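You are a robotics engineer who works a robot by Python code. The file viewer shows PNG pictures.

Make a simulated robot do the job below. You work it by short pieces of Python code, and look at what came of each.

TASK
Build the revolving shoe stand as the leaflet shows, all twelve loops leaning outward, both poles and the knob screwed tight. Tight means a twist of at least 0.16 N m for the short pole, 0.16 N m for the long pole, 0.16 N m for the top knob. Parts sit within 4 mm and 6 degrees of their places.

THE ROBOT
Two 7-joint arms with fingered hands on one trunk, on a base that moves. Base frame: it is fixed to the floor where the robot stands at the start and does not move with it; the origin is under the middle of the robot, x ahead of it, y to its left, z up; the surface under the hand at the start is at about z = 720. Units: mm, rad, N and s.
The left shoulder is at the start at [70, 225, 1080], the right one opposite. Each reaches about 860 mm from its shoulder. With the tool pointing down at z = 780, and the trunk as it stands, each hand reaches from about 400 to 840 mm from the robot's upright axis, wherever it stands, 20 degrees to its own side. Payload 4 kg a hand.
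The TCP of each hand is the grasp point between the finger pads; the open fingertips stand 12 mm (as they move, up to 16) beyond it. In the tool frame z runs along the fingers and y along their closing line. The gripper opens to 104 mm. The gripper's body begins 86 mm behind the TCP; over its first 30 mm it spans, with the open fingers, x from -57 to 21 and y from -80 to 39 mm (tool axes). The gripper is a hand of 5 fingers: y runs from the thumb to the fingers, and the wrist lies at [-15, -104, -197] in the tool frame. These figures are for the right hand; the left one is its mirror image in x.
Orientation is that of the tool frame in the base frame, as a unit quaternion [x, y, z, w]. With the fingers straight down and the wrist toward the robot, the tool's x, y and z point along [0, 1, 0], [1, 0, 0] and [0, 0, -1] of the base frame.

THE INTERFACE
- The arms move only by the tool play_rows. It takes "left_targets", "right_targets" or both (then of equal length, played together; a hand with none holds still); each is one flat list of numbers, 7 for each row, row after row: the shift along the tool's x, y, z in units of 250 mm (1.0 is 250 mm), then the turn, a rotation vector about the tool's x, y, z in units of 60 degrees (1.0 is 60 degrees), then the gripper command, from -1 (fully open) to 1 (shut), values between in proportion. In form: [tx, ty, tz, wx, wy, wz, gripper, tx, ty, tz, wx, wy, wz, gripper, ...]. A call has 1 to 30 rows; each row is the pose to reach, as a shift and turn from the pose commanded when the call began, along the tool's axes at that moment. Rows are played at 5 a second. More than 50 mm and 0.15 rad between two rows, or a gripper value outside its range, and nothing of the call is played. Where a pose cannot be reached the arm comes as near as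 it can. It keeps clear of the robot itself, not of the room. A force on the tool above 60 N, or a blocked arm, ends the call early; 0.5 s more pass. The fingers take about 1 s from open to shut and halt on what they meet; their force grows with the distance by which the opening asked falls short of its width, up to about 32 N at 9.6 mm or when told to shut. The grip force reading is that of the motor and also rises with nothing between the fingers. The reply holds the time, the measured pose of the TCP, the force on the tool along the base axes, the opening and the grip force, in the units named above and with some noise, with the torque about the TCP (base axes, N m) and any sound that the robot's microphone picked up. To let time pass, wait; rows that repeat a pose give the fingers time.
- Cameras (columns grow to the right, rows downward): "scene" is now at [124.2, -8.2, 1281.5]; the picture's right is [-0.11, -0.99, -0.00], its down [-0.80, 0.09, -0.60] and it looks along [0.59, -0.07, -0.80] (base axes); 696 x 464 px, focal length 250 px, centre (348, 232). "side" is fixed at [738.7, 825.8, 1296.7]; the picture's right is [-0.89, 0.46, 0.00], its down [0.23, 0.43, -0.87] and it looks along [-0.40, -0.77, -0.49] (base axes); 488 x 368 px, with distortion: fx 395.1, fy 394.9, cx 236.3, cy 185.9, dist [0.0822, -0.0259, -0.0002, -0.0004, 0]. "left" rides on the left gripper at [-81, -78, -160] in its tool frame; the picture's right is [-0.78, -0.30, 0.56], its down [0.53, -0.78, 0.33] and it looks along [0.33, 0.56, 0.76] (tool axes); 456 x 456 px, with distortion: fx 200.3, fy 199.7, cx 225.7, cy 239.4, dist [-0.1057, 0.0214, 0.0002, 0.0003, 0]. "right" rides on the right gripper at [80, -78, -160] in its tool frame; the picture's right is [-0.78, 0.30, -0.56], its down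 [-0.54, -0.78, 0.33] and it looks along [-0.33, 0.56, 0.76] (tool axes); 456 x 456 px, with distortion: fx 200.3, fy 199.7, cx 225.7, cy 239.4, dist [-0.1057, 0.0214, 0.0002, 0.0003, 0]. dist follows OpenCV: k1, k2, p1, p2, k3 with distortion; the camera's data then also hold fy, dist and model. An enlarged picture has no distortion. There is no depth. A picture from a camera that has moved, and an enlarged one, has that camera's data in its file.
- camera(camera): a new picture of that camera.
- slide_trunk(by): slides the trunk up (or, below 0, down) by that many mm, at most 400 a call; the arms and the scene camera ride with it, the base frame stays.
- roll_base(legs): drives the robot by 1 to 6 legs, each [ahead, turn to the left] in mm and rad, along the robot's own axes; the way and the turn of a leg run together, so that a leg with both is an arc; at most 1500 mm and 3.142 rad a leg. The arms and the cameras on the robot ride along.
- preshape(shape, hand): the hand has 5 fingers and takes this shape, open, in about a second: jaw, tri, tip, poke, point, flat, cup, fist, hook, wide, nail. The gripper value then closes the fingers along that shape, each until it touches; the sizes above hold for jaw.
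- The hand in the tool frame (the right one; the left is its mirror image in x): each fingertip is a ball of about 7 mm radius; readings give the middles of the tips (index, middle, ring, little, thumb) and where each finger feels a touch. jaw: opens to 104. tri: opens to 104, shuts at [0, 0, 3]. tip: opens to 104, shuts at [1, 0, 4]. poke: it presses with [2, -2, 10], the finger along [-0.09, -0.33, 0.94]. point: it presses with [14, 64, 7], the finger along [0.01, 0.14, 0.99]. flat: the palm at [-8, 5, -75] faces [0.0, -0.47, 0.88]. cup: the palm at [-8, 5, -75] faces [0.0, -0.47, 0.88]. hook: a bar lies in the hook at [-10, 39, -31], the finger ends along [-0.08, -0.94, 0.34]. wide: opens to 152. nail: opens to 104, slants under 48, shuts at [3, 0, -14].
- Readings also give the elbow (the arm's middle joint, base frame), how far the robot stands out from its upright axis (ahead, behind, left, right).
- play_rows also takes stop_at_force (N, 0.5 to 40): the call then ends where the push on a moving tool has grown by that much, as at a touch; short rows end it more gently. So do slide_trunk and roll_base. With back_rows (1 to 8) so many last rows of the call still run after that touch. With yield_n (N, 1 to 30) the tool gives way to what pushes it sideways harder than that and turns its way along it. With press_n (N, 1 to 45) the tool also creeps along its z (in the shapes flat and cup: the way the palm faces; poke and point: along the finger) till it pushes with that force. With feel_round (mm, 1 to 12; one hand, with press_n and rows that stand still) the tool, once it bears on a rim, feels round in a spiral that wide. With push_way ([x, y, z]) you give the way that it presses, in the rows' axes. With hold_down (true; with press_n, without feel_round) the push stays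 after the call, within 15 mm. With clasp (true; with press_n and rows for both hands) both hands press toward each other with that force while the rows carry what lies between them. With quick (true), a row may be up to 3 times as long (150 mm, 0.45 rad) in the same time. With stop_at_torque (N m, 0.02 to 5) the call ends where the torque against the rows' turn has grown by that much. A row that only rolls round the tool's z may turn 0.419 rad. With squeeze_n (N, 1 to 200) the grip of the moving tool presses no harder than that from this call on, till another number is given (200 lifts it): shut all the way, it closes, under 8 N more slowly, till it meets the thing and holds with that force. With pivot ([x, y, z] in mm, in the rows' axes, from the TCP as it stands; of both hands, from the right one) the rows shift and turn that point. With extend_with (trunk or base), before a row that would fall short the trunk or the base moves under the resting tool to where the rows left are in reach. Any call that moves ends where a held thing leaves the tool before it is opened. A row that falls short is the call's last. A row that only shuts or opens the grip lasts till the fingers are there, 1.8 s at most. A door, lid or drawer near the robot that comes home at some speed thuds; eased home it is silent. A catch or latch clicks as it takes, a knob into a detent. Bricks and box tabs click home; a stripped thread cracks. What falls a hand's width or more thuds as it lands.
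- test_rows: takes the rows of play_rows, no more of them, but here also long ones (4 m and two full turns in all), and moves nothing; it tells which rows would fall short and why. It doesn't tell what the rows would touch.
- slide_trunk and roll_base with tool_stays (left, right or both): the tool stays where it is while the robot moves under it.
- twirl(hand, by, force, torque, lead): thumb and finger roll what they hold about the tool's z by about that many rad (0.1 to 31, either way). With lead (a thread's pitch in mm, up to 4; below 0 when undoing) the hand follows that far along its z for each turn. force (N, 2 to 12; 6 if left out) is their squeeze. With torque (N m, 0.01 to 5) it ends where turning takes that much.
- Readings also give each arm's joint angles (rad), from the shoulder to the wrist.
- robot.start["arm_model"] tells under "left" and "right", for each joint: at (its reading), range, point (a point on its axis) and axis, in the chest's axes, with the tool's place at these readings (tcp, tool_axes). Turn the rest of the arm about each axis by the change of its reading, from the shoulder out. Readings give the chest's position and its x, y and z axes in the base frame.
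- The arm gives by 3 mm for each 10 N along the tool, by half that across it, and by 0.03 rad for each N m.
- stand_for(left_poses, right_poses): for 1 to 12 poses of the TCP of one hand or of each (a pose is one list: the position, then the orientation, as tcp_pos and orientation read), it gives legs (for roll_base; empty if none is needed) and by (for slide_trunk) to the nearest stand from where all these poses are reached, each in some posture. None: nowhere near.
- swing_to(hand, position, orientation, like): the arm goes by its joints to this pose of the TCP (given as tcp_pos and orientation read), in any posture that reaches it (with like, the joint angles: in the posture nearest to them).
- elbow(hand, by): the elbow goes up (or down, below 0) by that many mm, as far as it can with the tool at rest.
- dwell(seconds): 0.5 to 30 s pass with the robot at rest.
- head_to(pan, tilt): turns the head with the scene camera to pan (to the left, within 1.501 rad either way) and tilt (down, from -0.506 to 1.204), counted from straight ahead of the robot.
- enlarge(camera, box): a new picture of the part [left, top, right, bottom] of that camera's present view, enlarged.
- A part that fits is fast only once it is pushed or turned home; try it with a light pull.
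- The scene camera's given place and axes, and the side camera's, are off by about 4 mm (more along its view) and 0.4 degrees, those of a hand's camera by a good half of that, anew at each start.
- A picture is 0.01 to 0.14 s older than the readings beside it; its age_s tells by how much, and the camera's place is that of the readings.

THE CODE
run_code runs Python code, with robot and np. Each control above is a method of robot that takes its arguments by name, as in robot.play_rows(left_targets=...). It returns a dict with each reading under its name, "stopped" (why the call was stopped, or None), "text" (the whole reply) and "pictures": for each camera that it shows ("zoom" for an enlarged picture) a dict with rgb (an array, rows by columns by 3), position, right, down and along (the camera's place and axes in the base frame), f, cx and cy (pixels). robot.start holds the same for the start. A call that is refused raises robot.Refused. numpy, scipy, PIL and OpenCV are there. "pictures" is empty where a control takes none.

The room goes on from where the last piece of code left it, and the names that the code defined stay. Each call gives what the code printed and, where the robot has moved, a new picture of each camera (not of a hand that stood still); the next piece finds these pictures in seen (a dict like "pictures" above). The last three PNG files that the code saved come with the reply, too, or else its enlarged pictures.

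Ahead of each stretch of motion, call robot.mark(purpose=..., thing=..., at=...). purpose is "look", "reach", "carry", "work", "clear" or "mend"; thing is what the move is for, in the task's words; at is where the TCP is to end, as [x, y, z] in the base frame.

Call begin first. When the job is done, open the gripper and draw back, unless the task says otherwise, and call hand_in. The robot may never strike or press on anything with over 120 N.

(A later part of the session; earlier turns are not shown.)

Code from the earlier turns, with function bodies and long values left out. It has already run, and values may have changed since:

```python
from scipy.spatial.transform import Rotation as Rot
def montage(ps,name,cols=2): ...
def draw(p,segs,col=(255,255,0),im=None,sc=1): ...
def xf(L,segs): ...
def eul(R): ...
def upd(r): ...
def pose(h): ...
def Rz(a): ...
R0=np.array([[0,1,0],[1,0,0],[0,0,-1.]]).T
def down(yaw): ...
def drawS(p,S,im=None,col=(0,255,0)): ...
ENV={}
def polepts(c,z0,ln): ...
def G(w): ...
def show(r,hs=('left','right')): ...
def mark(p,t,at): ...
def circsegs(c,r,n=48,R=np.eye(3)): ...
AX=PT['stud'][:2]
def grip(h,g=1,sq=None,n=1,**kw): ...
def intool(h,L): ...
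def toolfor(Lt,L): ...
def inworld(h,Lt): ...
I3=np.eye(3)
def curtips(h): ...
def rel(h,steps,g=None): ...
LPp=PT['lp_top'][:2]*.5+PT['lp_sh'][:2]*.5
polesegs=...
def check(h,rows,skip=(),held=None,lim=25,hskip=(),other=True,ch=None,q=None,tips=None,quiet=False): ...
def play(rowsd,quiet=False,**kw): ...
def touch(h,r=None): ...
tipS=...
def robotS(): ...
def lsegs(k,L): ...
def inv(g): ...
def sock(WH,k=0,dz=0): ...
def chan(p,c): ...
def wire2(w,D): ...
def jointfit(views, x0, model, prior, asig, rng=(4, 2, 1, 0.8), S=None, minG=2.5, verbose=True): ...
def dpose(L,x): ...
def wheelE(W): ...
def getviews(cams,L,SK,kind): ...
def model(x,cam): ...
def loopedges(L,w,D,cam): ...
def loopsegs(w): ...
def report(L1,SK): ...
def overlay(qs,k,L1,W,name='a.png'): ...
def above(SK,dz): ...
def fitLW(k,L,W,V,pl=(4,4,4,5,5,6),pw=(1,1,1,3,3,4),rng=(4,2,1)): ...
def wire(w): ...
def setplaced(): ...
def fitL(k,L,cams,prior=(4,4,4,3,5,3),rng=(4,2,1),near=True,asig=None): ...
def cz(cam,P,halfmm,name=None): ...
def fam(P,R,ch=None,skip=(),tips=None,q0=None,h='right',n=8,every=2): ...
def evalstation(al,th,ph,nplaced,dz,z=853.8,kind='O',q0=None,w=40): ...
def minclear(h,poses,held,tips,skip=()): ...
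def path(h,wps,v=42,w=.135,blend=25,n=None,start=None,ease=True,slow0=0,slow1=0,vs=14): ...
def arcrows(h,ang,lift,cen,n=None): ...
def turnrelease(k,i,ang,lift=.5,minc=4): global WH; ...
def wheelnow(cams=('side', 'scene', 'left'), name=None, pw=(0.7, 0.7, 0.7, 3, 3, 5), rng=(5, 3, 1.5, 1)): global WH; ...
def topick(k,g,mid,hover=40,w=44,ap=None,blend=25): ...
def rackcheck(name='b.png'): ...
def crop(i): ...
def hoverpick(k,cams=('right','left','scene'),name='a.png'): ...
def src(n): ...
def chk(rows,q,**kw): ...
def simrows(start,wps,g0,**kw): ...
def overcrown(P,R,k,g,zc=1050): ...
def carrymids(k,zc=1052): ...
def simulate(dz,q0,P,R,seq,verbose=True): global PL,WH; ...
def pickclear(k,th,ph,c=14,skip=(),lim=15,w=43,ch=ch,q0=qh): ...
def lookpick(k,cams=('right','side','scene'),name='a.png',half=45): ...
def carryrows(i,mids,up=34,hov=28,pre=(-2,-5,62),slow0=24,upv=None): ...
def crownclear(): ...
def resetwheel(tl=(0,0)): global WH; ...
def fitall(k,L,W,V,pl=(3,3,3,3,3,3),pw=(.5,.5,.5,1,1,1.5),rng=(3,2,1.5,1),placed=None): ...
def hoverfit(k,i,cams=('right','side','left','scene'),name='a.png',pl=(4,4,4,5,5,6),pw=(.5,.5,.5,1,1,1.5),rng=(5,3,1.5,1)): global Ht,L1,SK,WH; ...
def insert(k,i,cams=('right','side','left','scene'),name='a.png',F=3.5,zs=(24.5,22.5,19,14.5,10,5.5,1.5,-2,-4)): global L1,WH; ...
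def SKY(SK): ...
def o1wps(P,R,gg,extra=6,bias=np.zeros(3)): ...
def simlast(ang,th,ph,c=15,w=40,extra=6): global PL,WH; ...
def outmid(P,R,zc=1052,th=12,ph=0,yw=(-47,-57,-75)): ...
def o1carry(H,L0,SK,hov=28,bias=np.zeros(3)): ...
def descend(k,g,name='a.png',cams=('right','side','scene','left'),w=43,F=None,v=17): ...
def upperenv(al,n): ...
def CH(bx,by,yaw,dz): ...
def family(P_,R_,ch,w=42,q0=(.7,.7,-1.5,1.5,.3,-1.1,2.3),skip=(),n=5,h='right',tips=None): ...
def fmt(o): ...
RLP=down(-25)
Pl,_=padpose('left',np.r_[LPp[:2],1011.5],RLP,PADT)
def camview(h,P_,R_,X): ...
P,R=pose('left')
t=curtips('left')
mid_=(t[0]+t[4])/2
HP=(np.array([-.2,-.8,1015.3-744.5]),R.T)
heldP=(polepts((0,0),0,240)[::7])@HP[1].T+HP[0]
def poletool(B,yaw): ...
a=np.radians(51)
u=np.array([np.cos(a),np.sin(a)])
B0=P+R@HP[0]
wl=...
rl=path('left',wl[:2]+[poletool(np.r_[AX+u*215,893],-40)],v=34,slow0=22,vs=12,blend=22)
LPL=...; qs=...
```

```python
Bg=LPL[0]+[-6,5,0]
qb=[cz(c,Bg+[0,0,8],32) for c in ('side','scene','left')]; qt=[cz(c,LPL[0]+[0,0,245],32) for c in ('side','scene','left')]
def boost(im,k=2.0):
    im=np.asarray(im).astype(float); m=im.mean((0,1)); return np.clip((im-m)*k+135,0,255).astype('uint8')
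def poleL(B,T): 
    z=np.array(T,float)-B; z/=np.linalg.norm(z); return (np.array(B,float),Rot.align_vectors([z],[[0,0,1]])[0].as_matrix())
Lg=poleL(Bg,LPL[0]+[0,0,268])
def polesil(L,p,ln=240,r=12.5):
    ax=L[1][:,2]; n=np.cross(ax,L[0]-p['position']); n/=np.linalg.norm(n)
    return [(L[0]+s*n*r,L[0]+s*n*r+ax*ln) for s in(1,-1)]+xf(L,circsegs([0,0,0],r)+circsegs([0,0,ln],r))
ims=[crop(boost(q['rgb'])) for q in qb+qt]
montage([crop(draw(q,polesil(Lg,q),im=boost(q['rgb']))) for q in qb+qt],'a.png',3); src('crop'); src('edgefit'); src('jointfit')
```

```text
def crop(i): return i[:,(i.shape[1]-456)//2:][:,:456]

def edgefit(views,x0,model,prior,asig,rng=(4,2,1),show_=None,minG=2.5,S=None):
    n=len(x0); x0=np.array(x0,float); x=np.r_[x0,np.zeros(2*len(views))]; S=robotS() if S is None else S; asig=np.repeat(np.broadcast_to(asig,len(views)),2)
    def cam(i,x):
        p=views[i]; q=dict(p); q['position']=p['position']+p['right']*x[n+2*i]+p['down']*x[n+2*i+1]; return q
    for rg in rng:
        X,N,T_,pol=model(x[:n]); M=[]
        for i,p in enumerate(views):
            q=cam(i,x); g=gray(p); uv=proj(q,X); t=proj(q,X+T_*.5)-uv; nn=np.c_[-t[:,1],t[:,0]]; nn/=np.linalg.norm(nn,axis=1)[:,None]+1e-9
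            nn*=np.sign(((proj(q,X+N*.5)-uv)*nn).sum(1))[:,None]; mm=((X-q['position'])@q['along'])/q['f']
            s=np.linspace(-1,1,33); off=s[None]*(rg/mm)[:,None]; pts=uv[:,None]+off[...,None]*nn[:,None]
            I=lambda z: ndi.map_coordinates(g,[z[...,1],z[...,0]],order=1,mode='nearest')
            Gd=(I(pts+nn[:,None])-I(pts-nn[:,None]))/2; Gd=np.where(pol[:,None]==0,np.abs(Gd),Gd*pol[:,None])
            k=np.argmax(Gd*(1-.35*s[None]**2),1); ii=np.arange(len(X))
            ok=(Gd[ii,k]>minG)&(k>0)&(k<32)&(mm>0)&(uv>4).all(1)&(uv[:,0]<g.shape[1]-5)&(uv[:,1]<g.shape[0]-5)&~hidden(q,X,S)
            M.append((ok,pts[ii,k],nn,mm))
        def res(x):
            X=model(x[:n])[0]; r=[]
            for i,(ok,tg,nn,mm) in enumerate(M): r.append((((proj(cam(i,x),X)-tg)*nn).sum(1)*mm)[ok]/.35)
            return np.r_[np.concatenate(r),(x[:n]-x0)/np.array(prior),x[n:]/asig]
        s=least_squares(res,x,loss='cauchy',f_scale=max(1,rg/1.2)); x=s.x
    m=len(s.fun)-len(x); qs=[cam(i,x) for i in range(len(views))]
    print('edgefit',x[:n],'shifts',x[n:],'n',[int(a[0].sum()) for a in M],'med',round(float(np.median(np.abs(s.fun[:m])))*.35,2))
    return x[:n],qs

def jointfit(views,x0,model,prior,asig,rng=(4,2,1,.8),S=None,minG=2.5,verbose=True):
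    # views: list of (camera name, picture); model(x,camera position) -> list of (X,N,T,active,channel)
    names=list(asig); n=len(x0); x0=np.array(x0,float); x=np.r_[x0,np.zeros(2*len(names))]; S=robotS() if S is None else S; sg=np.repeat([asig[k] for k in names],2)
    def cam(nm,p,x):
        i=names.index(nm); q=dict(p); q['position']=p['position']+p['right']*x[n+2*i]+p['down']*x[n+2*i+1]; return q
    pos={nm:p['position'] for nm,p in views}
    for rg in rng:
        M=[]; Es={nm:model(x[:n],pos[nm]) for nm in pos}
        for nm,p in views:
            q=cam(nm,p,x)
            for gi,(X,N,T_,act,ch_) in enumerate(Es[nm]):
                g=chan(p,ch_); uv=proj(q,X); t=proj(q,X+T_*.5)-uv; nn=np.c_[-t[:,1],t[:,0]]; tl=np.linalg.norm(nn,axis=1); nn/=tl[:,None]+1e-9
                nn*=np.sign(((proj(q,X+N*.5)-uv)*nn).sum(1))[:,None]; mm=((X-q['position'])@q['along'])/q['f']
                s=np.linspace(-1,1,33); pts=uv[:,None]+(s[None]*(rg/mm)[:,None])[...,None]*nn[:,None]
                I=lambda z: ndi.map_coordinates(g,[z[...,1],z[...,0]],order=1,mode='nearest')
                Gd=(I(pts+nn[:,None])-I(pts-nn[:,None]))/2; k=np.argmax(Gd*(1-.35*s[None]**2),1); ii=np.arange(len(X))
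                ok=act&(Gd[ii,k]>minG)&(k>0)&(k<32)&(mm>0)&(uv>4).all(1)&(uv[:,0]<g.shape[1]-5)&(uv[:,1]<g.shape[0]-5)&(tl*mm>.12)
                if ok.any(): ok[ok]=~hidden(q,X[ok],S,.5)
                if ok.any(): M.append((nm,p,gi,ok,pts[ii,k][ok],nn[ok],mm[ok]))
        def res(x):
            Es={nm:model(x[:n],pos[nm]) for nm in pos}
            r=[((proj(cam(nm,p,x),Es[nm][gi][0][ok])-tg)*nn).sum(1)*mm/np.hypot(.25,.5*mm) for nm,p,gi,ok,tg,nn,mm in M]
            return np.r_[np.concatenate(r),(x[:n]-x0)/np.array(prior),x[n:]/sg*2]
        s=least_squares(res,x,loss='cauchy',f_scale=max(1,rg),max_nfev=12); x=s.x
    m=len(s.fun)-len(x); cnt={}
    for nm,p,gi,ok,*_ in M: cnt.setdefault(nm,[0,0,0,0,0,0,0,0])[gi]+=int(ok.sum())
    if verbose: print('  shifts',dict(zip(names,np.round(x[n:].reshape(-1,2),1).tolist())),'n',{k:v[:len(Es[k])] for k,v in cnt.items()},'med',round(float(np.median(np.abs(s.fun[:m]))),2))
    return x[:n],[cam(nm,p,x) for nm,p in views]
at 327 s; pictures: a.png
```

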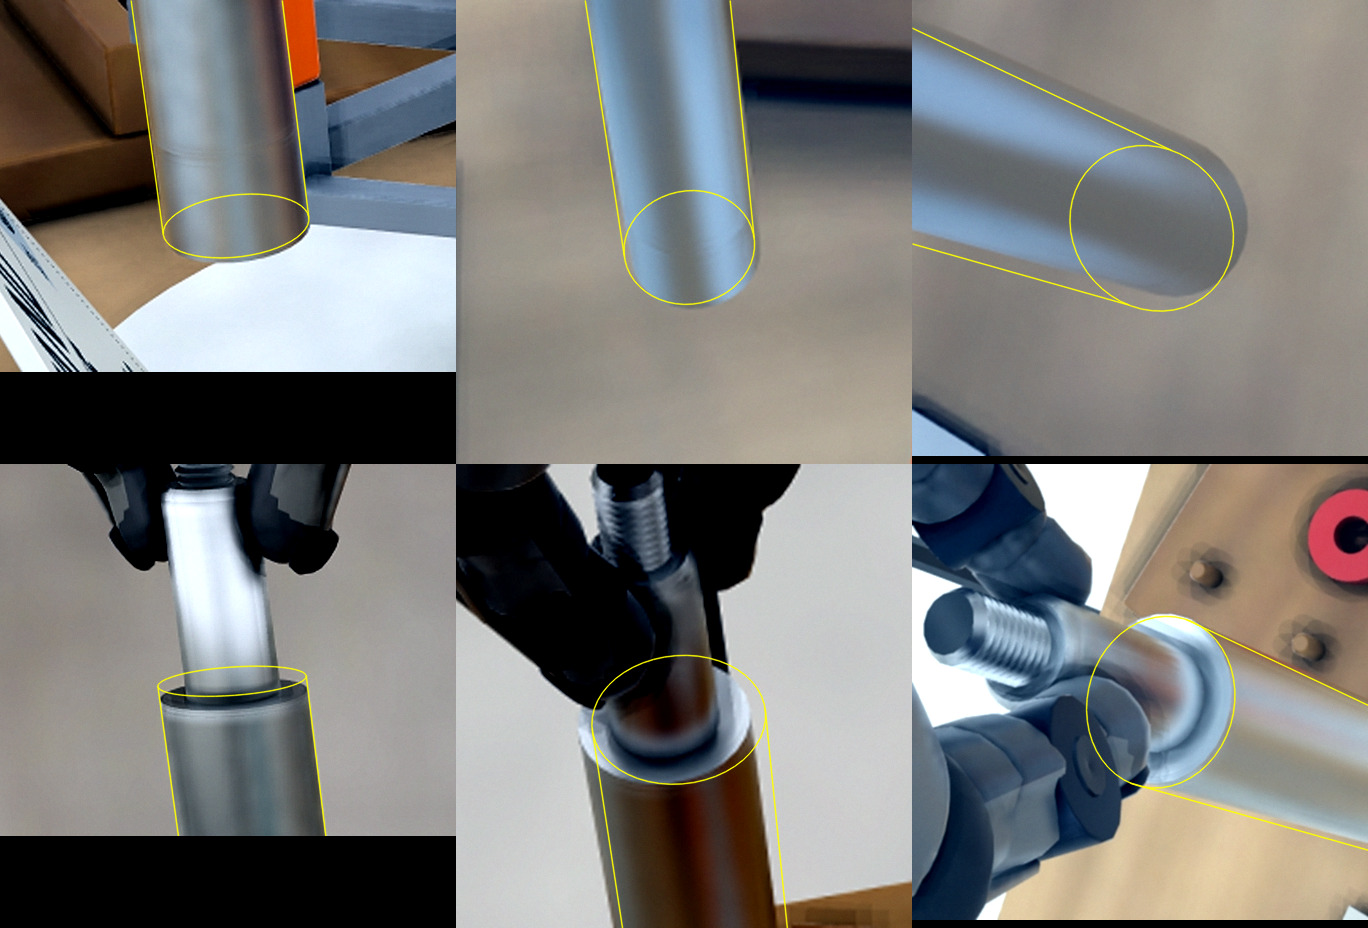

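```python
B=Bg+[0,-.4,-.7]; T=LPL[0]+[-.6,1.8,239]; Lp=poleL(B,T); HP=intool('left',Lp); print(HP[0],np.degrees(Rot.from_matrix(HP[1]@np.diag([1,-1,-1])).as_rotvec()))
heldP=(polepts((0,0),0,240)[::7])@HP[1].T+HP[0]
y0=eul(pose('left')[1]@R0.T)[0]
def poletool(B,yaw): return toolfor(HP,(np.array(B,float),Rz(yaw-y0)))
rl=path('left',[poletool(np.r_[AX+u*150,892],-42),poletool(np.r_[AX+u*25,890],-47),poletool(np.r_[AX,878.5],-47)],v=30,slow1=25,vs=12,blend=14)
if check('left',rl,held=heldP,tips=curtips('left'),lim=30):
    r=play({'left':rl}); print(touch('left'))
    LPL=inworld('left',HP); print(LPL[0],LPL[1][:,2])
    qb=[cz(c,np.r_[AX,868],30) for c in ('side','scene','left')]
    hubs=circsegs(np.r_[AX,854],21)+circsegs(np.r_[AX,870.3],4.2)
    montage([crop(boost(q['rgb'],1.6)) for q in qb]+[crop(draw(q,hubs,(0,255,0),draw(q,polesil(LPL,q),im=boost(q['rgb'],1.6)))) for q in qb],'a.png',3)
```

```text
[ -0.49  -8.36 271.47] [ 1.43 -0.91 50.31]
left 11 rows; ik err 0.2 joint margin 0.45 j 4 q [ 1.54  0.11 -1.64  2.03  0.88 -1.25  1.23] elbow [ 400.36  242.63 1361.62] 
   {'pO3*': (19.0, 'held', 3.5), 'pO4*': (16.3, 'held', 3.5), 'sp*': (10.8, 'held', 9.5), 'wh*': (24.0, 'held', 10.0)}
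left [ 376.9 -145.2 1149.4] R [-46.72  -1.3    0.47] w 9.9 ff 15.1 F [0.3, 0.8, -2.0] T [-0.03, 0.02, 0.01] el [399.4, 240.4, 1366.5]
t 329.3 stopped: None ["left joints allow a turn about the tool's z of: [2.793, -1.571]"] chest z 1370.0
[[0.2, 6.0, 4.1], None, None, None, [0.5, -10.3, 2.2]]
[ 376.65 -142.39  877.81] [ 0.   -0.01  1.  ]
at 329 s; pictures: scene, left, side, a.png
```

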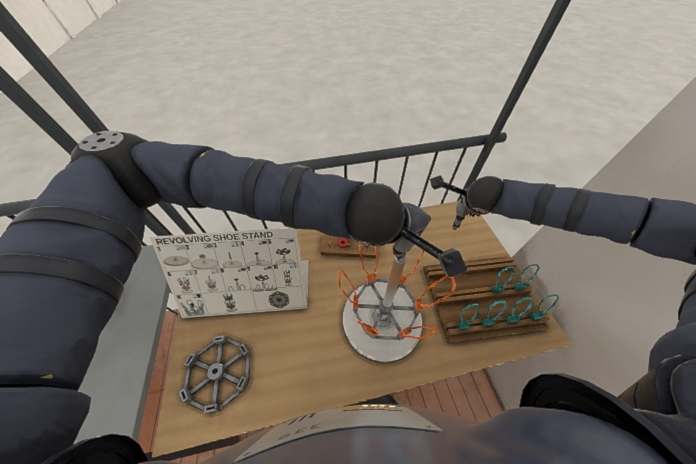

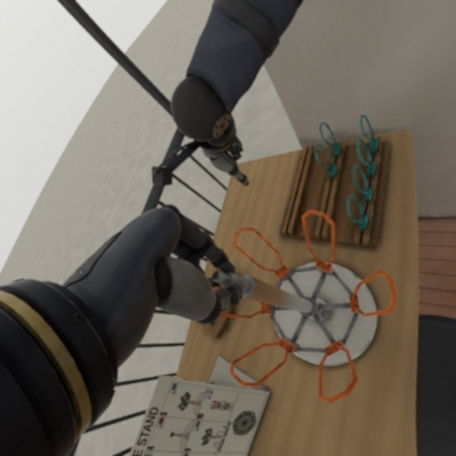

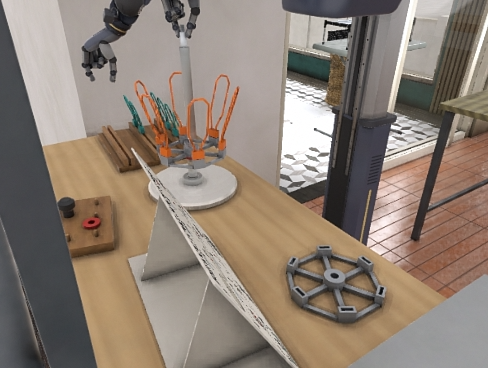

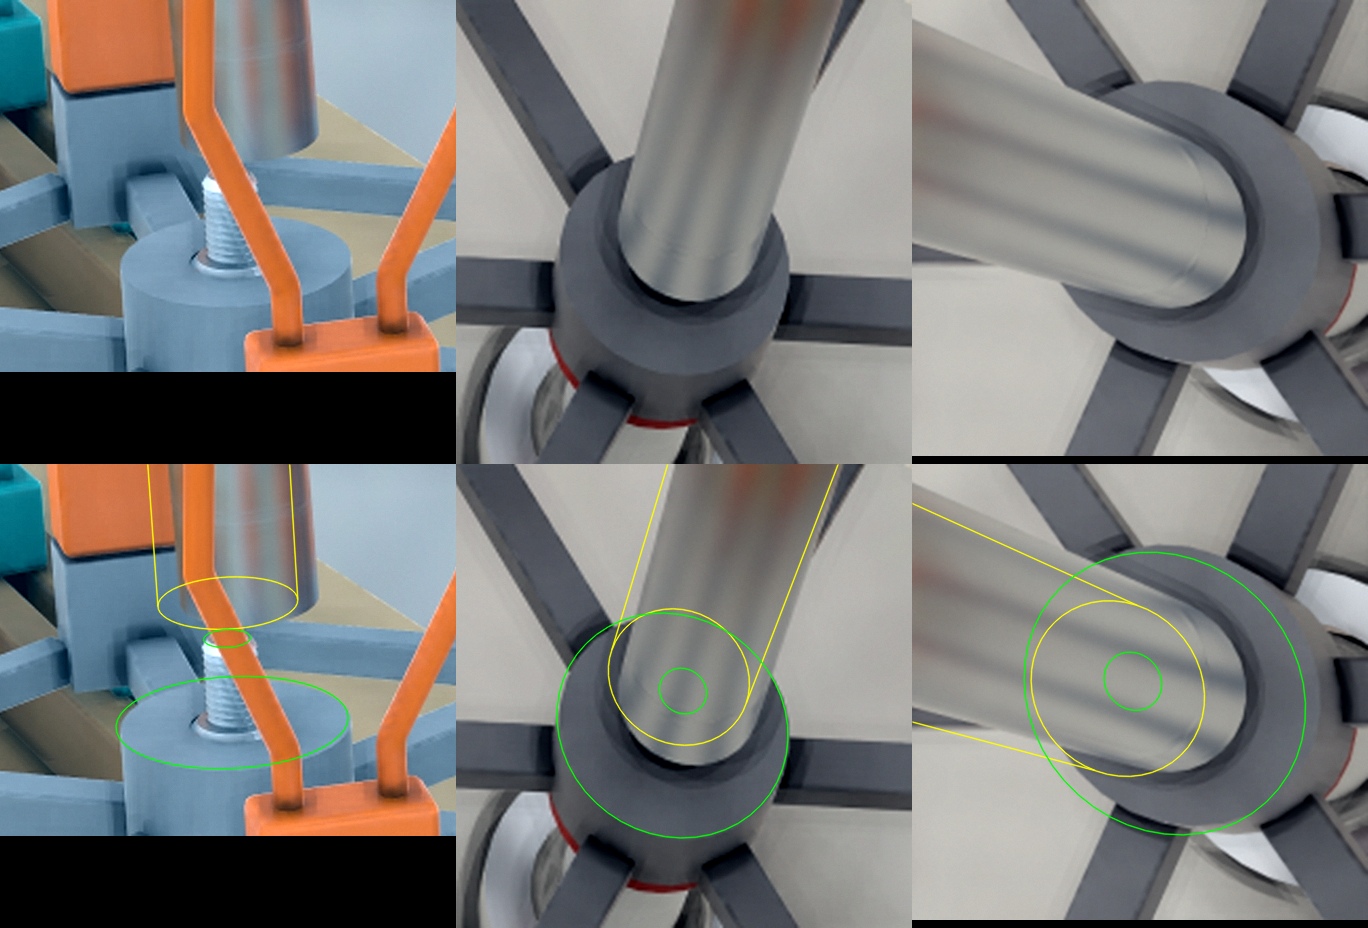

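```python
P,R=pose('left'); top=P+R@np.array([-.2,-1.8,3.3]); print(top)
Lp=poleL([372.7,-143.9,878.3],top); HP=intool('left',Lp); y0=eul(R@R0.T)[0]
tg=poletool(np.r_[AX,873.6],y0); print(tg[0]-P,np.degrees(Rot.from_matrix(tg[1]@R.T).as_rotvec()))
mark('carry','long pole',tg[0]-[0,0,12]); r=play({'left':path('left',[tg],n=3)})
def polelook(z=866,half=26):
    global qb,LPL
    LPL=inworld('left',HP); print('model foot',LPL[0],LPL[1][:,2])
    qb=[cz(c,np.r_[AX,z],half) for c in ('side','scene','left')]
    hubs=circsegs(np.r_[AX,854],21)+circsegs(np.r_[AX,870.3],4.2); ideal=(np.r_[AX,LPL[0][2]],I3)
    montage([crop(boost(q['rgb'],1.6)) for q in qb]+[crop(draw(q,hubs,(0,255,0),draw(q,polesil(ideal,q),im=boost(q['rgb'],1.6)))) for q in qb],'a.png',3)
polelook()
```

```text
[ 375.59 -144.06 1146.06]
[ 0.98  0.01 -4.67] [-0.03 -0.62 -0.  ]
left [ 378.  -144.8 1144.8] R [-47.3   -1.74   0.67] w 9.9 ff 15.3 F [0.3, 0.8, -1.9] T [0.01, 0.02, -0.03] el [400.2, 243.0, 1362.2]
t 330.1 stopped: None ["left joints allow a turn about the tool's z of: [2.793, -1.571]"] chest z 1370.0
model foot [ 375.94 -144.35  873.67] [0. 0. 1.]
at 330 s; pictures: scene, left, side, a.png
```

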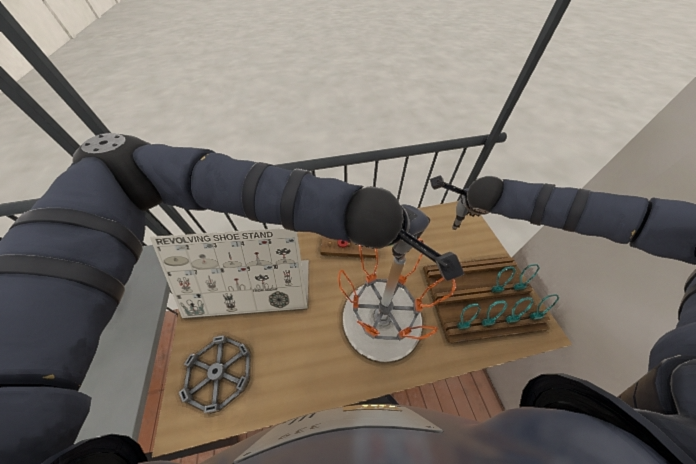

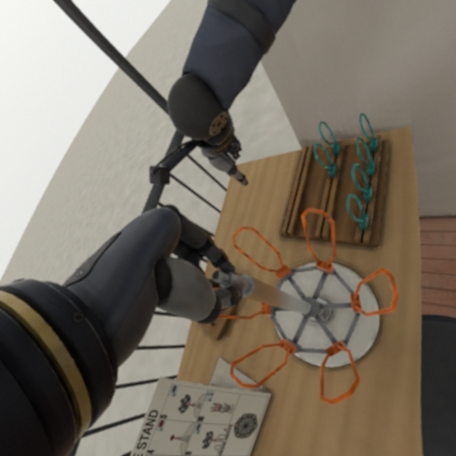

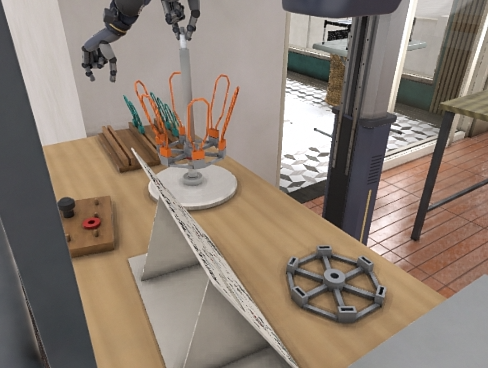

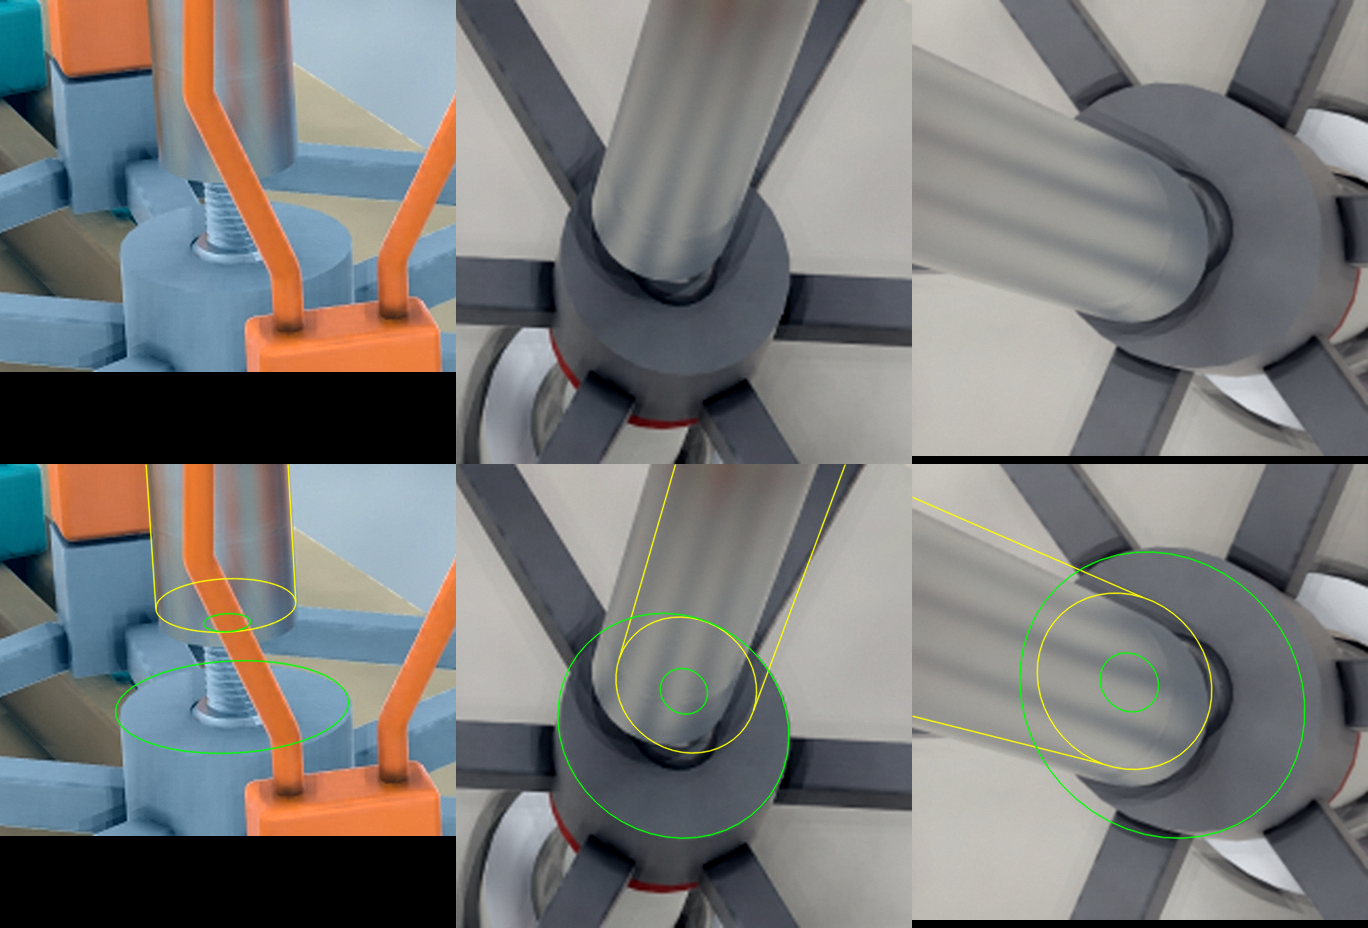

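```python
polelook(); r=robot.camera(camera='side'); print(r.get('clock'), r['text'][:200])
```

```text
model foot [ 375.94 -144.35  873.67] [0. 0. 1.]
None taken
at 330 s; pictures: a.png
```

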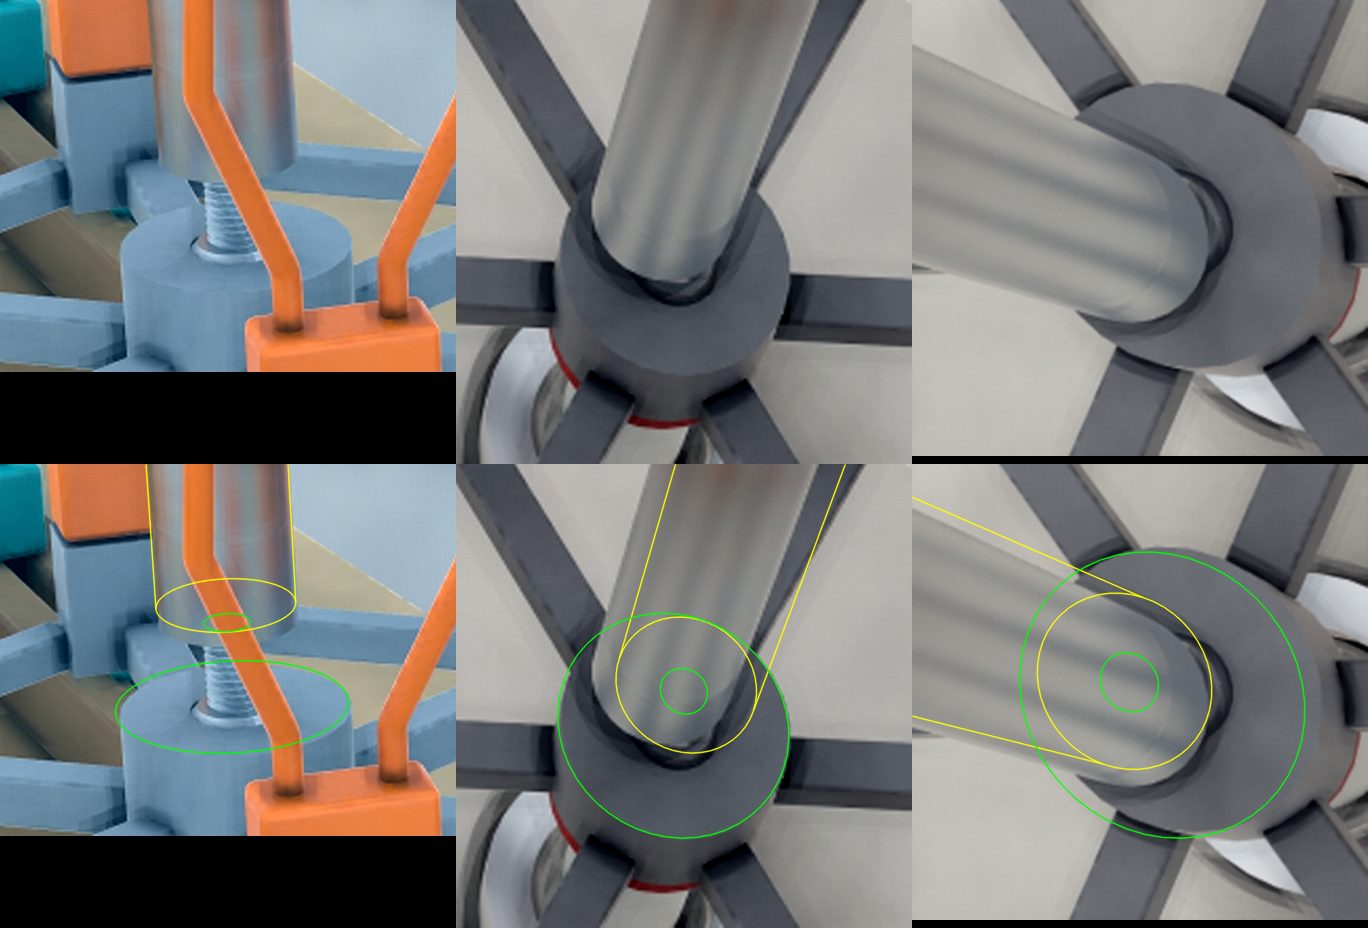

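```python
r=upd(robot.dwell(seconds=1.0)); show(r,['left']); polelook()
```

```text
left [ 378.1 -144.8 1144.9] R [-47.3   -1.74   0.67] w 9.9 ff 15.2 F [-0.3, -1.2, -2.3] T [-0.03, 0.0, 0.0] el [400.2, 243.0, 1362.2]
t 331.1 stopped: None [] chest z 1369.9
model foot [ 376.04 -144.35  873.77] [0. 0. 1.]
at 331 s; pictures: scene, side, a.png
```

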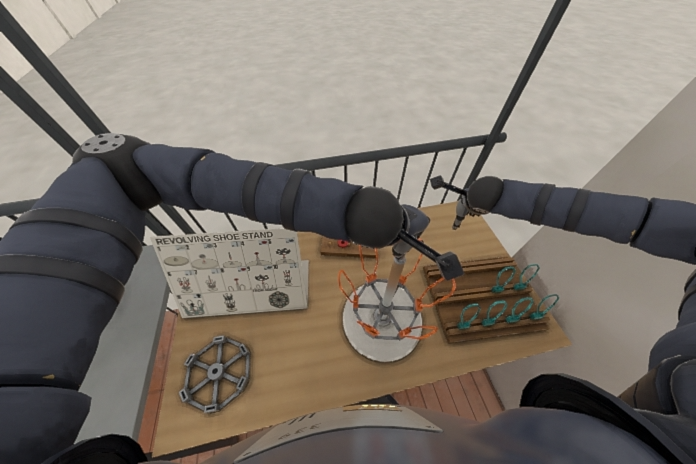

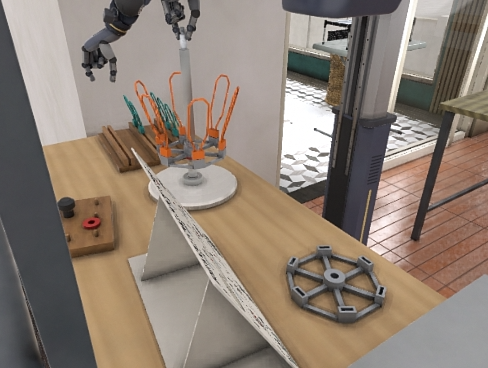

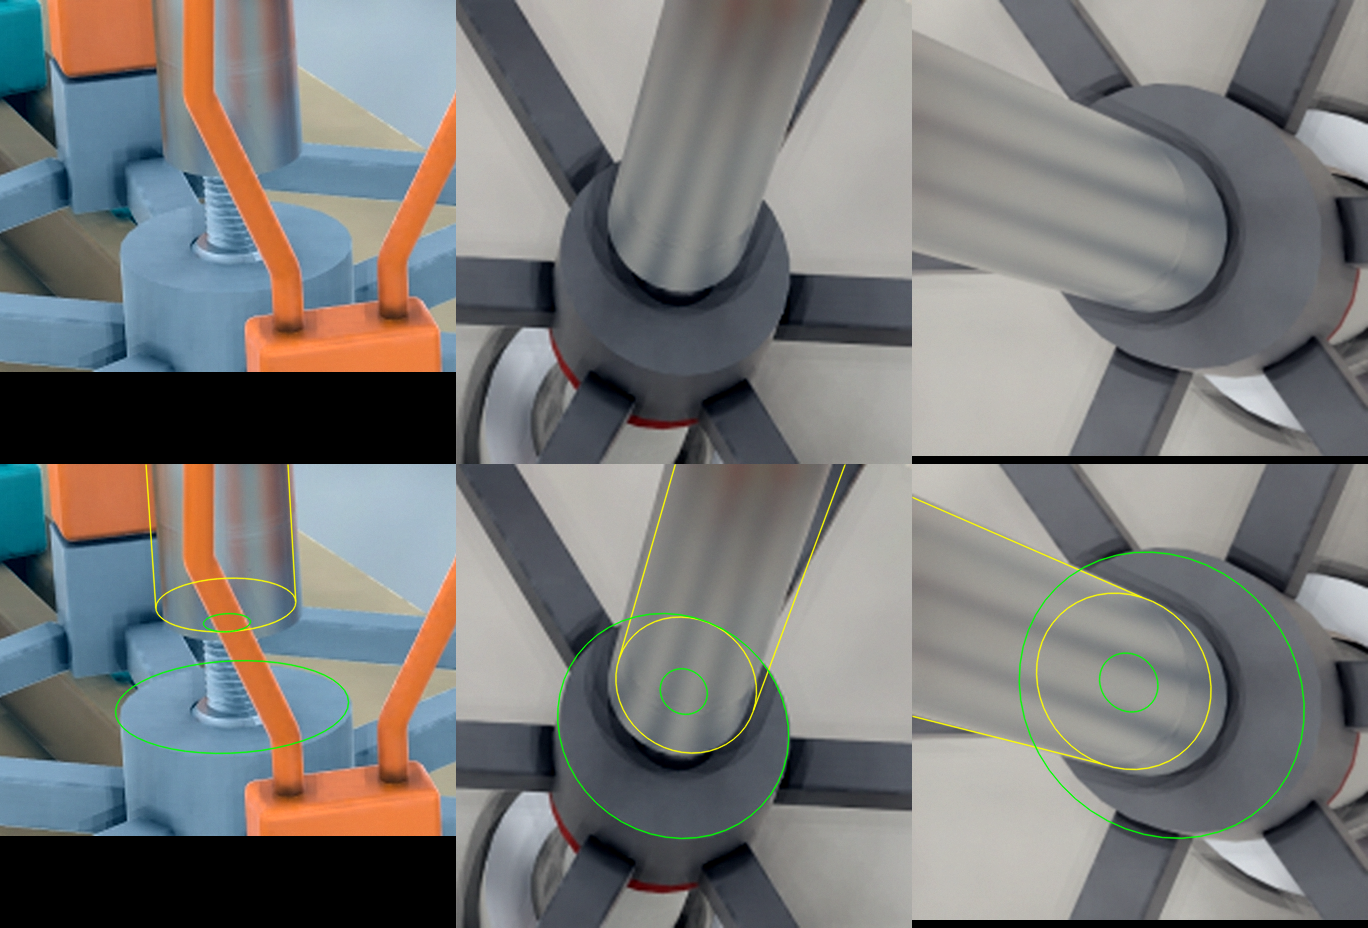

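```python
r=upd(robot.dwell(seconds=1.3)); polelook()
```

```text
model foot [ 375.94 -144.35  873.77] [0. 0. 1.]
at 332 s; pictures: scene, side, a.png
```

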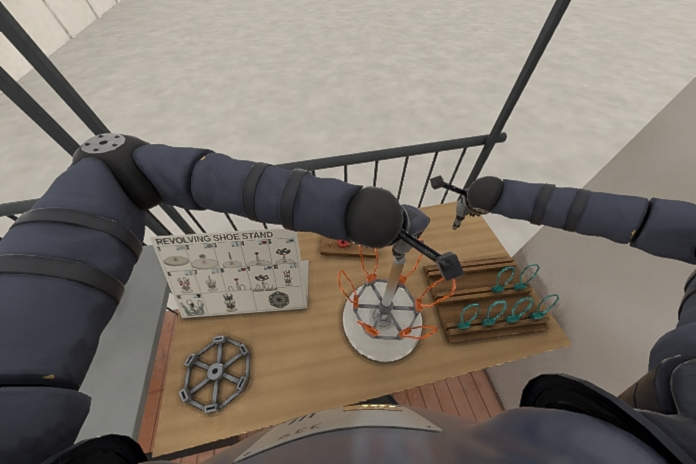

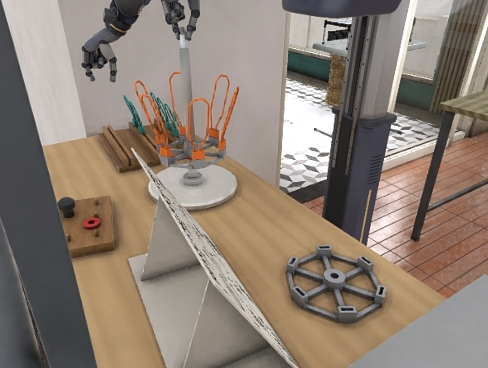

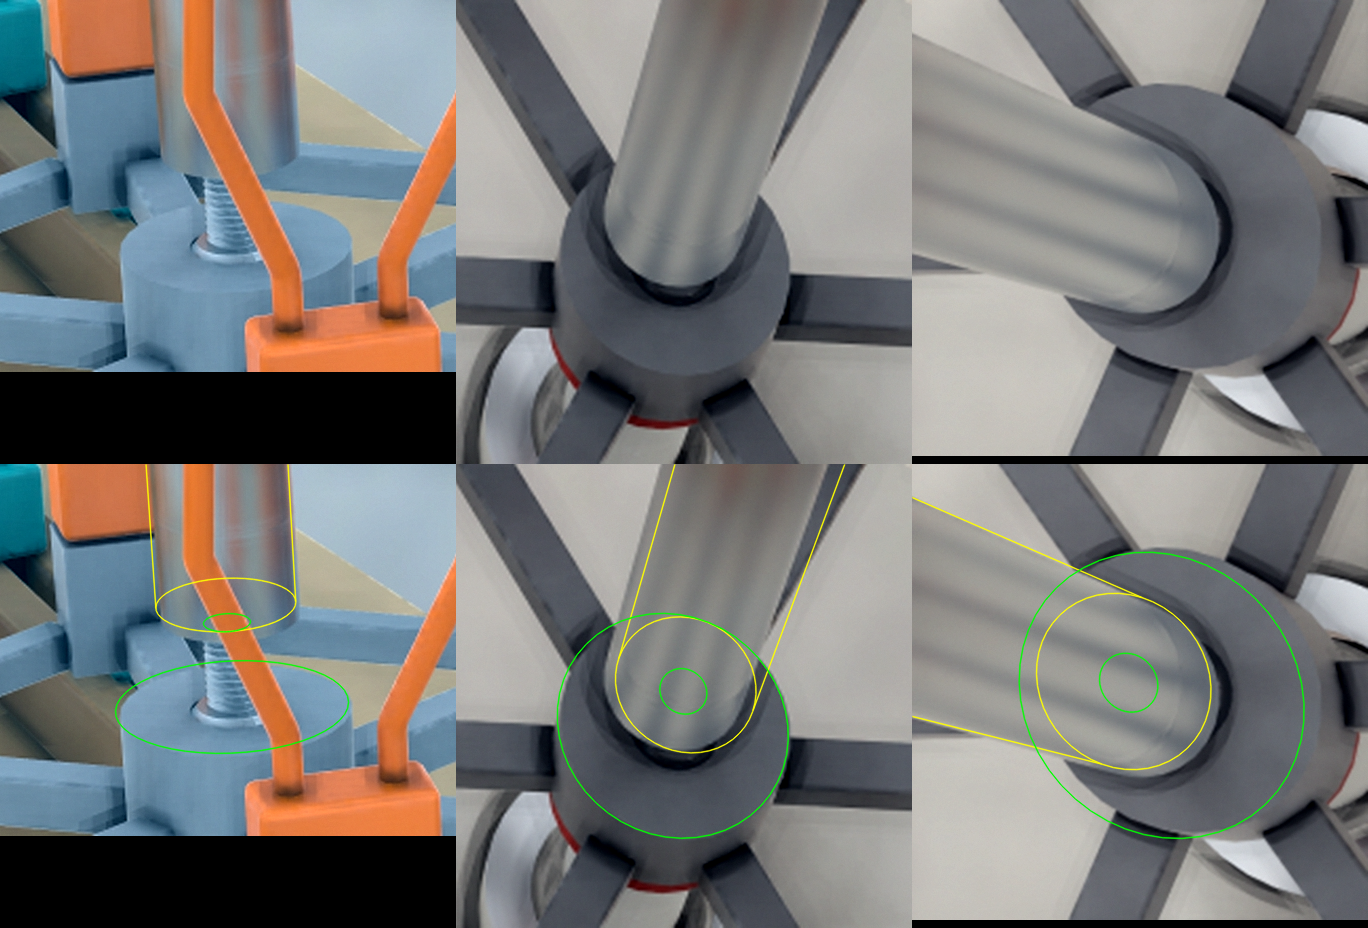

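```python
mark('carry','long pole',pose('left')[0]-[0,0,13])
d=np.array([-.55,-1.6,0]); steps=[d*t+[0,0,-1.2*t] for t in (.25,.5,.75,1)]+[d+[0,0,-z] for z in (2.5,4,6,8.5,11,13,15,17)]
z0=pose('left')[0][2]; r=play({'left':rel('left',steps)},stop_at_force=3); print('down by',z0-pose('left')[0][2],touch('left')); polelook(z=862)
```

```text
left [ 378.6 -148.1 1142.7] R [-47.3   -1.63   0.72] w 10.1 ff 15.4 F [-0.8, 0.8, -1.6] T [0.01, 0.01, 0.0] el [399.0, 238.2, 1359.9]
t 334.4 stopped: stopped in row 8 (left hand): the force on the tool changed by as much as was asked; the commanded pose now lies on the row's line, as far along as the tool got ["left joints allow a turn about the tool's z of: [2.793, -1.571]", "stopped in row 8 (left hand): the force on the tool changed by as much as was asked; the commanded pose now lies on the row's line, as far along as the tool got"] chest z 1369.9
down by 2.2000000000000455 [[0.0, 4.8, 4.2], None, None, None, [-1.4, -10.3, 1.4]]
model foot [ 376.34 -147.15  871.58] [0. 0. 1.]
at 334 s; pictures: scene, side, a.png
```

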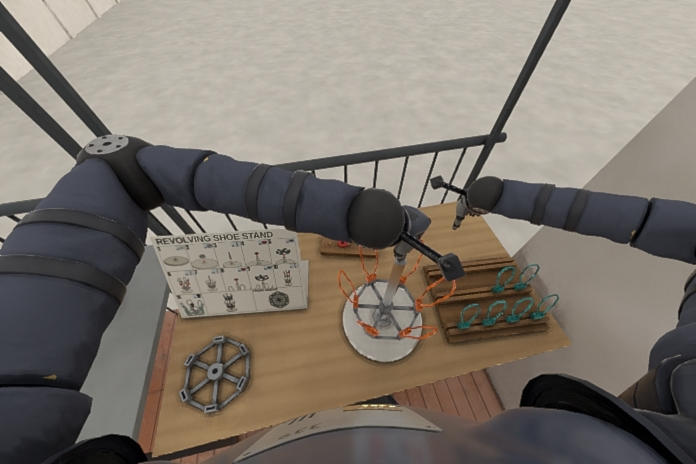

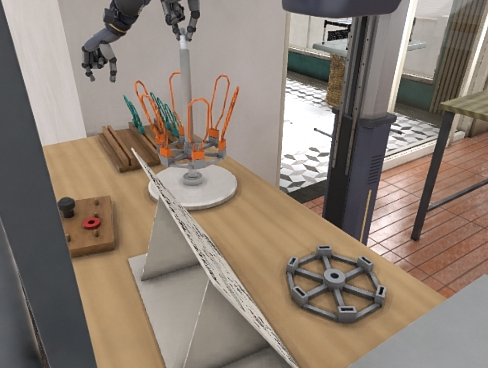

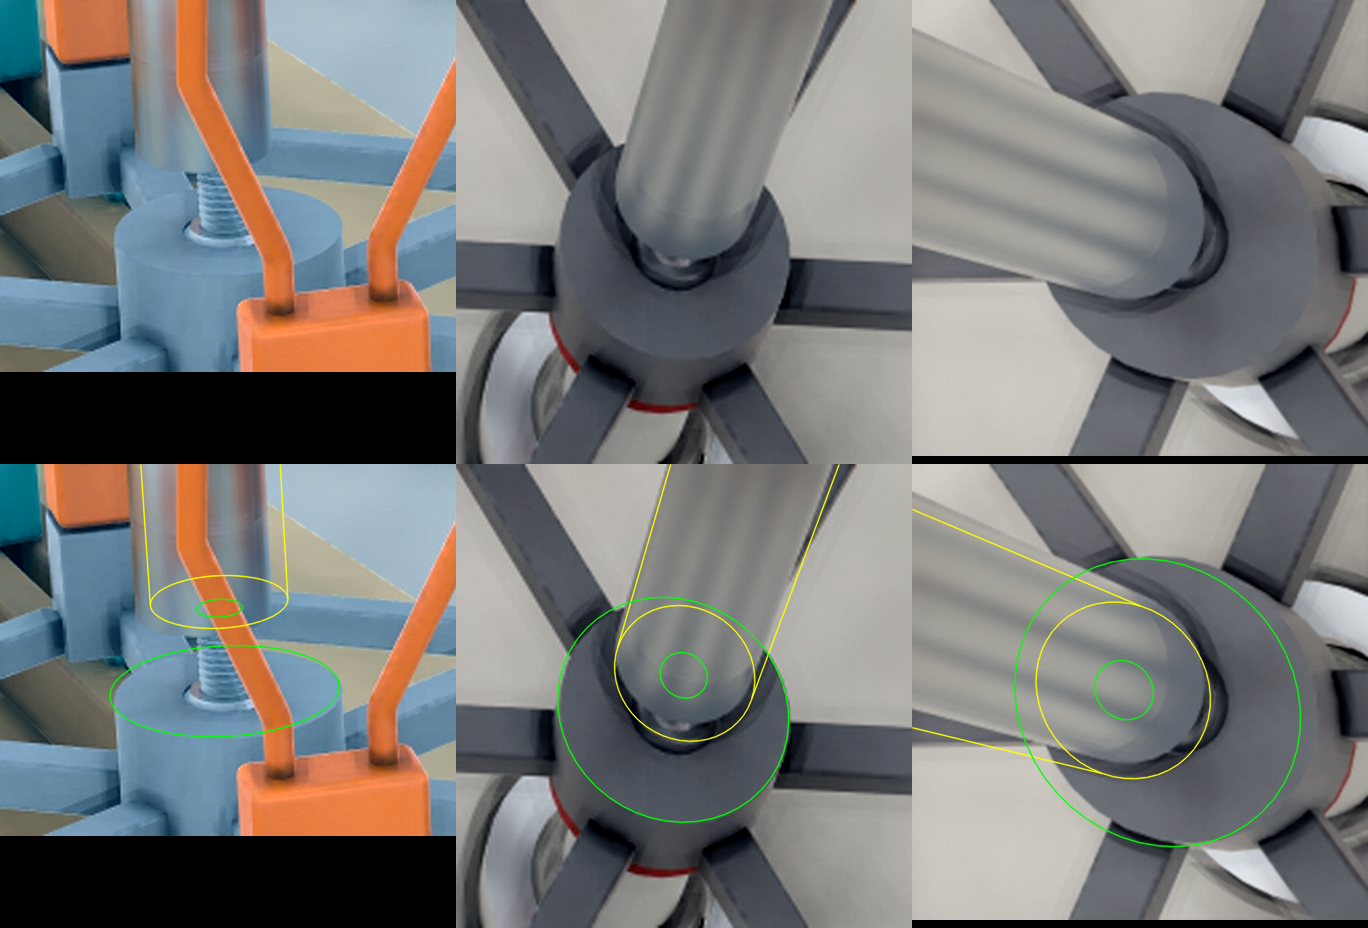

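```python
mark('mend','long pole',pose('left')[0]+[-3.6,.7,-12])
d=np.array([-3.6,.7,0]); steps=[np.array([0,0,1.3])]+[d*t+[0,0,1.3] for t in (.1,.3,.5,.7,.9,1,1,1,1)]
P0=pose('left')[0]; r=play({'left':rel('left',steps)}); print('moved',pose('left')[0]-P0,touch('left')); polelook(z=862)
```

```text
left [ 373.3 -146.8 1145.1] R [-47.3   -1.74   0.67] w 10.0 ff 14.5 F [0.1, -0.2, -1.3] T [-0.01, -0.03, 0.02] el [399.0, 238.2, 1359.9]
t 336.6 stopped: None ["left joints allow a turn about the tool's z of: [2.793, -1.571]"] chest z 1369.9
moved [-5.3  1.3  2.4] [[0.8, 4.5, 3.8], None, None, None, [0.3, -10.1, 2.7]]
model foot [ 371.24 -146.35  873.97] [0. 0. 1.]
at 337 s; pictures: scene, left, side, a.png
```

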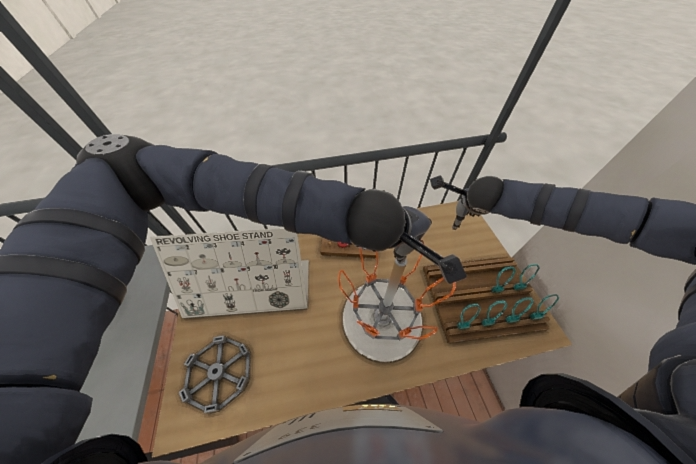

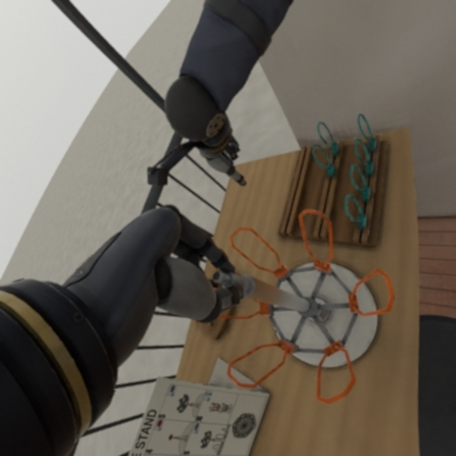

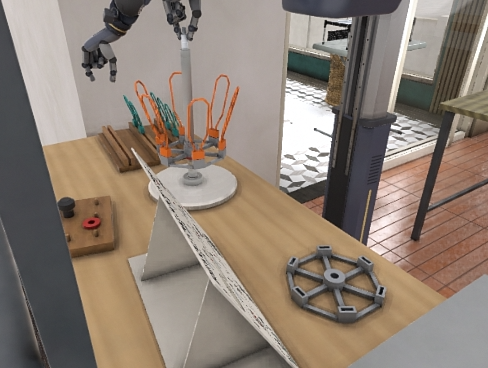

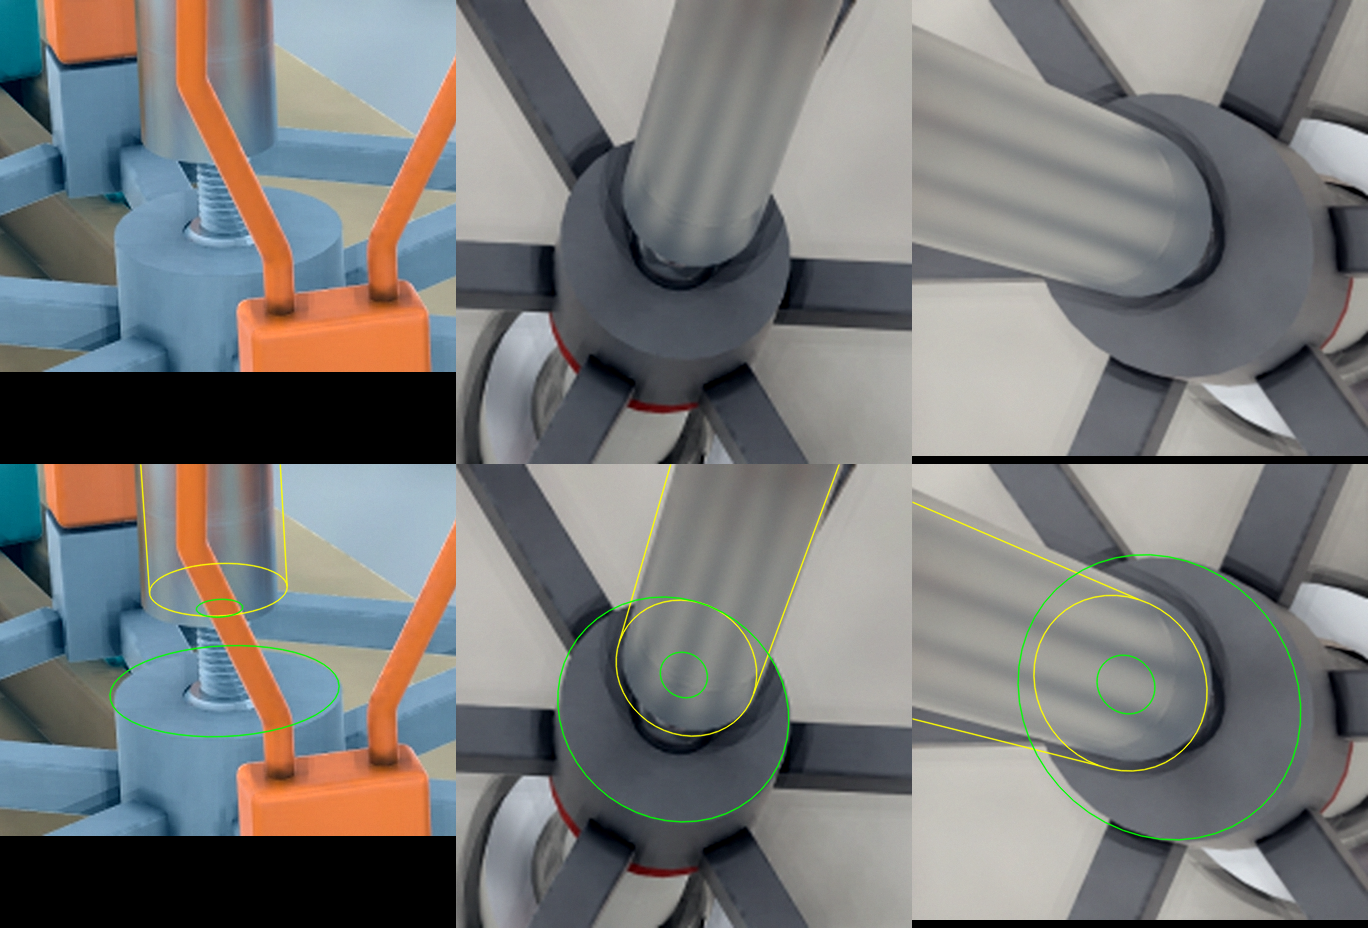

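```python
d=np.array([-1.5,1.6,-1.5]); steps=[d*t for t in (.2,.5,.8,1,1)]
P0=pose('left')[0]; r=play({'left':rel('left',steps)}); print('moved',pose('left')[0]-P0,touch('left')); polelook(z=862)
```

```text
left [ 371.4 -146.6 1141.8] R [-47.3   -1.74   0.67] w 10.0 ff 15.0 F [0.6, 0.8, 0.0] T [0.01, -0.02, 0.01] el [400.6, 241.2, 1360.4]
t 338.0 stopped: None ["left joints allow a turn about the tool's z of: [2.793, -1.571]"] chest z 1370.0
moved [-1.9  0.2 -3.3] [[-0.1, 5.2, 4.2], None, None, None, [-0.3, -10.2, 3.3]]
model foot [ 369.34 -146.15  870.67] [0. 0. 1.]
at 338 s; pictures: scene, side, a.png
```

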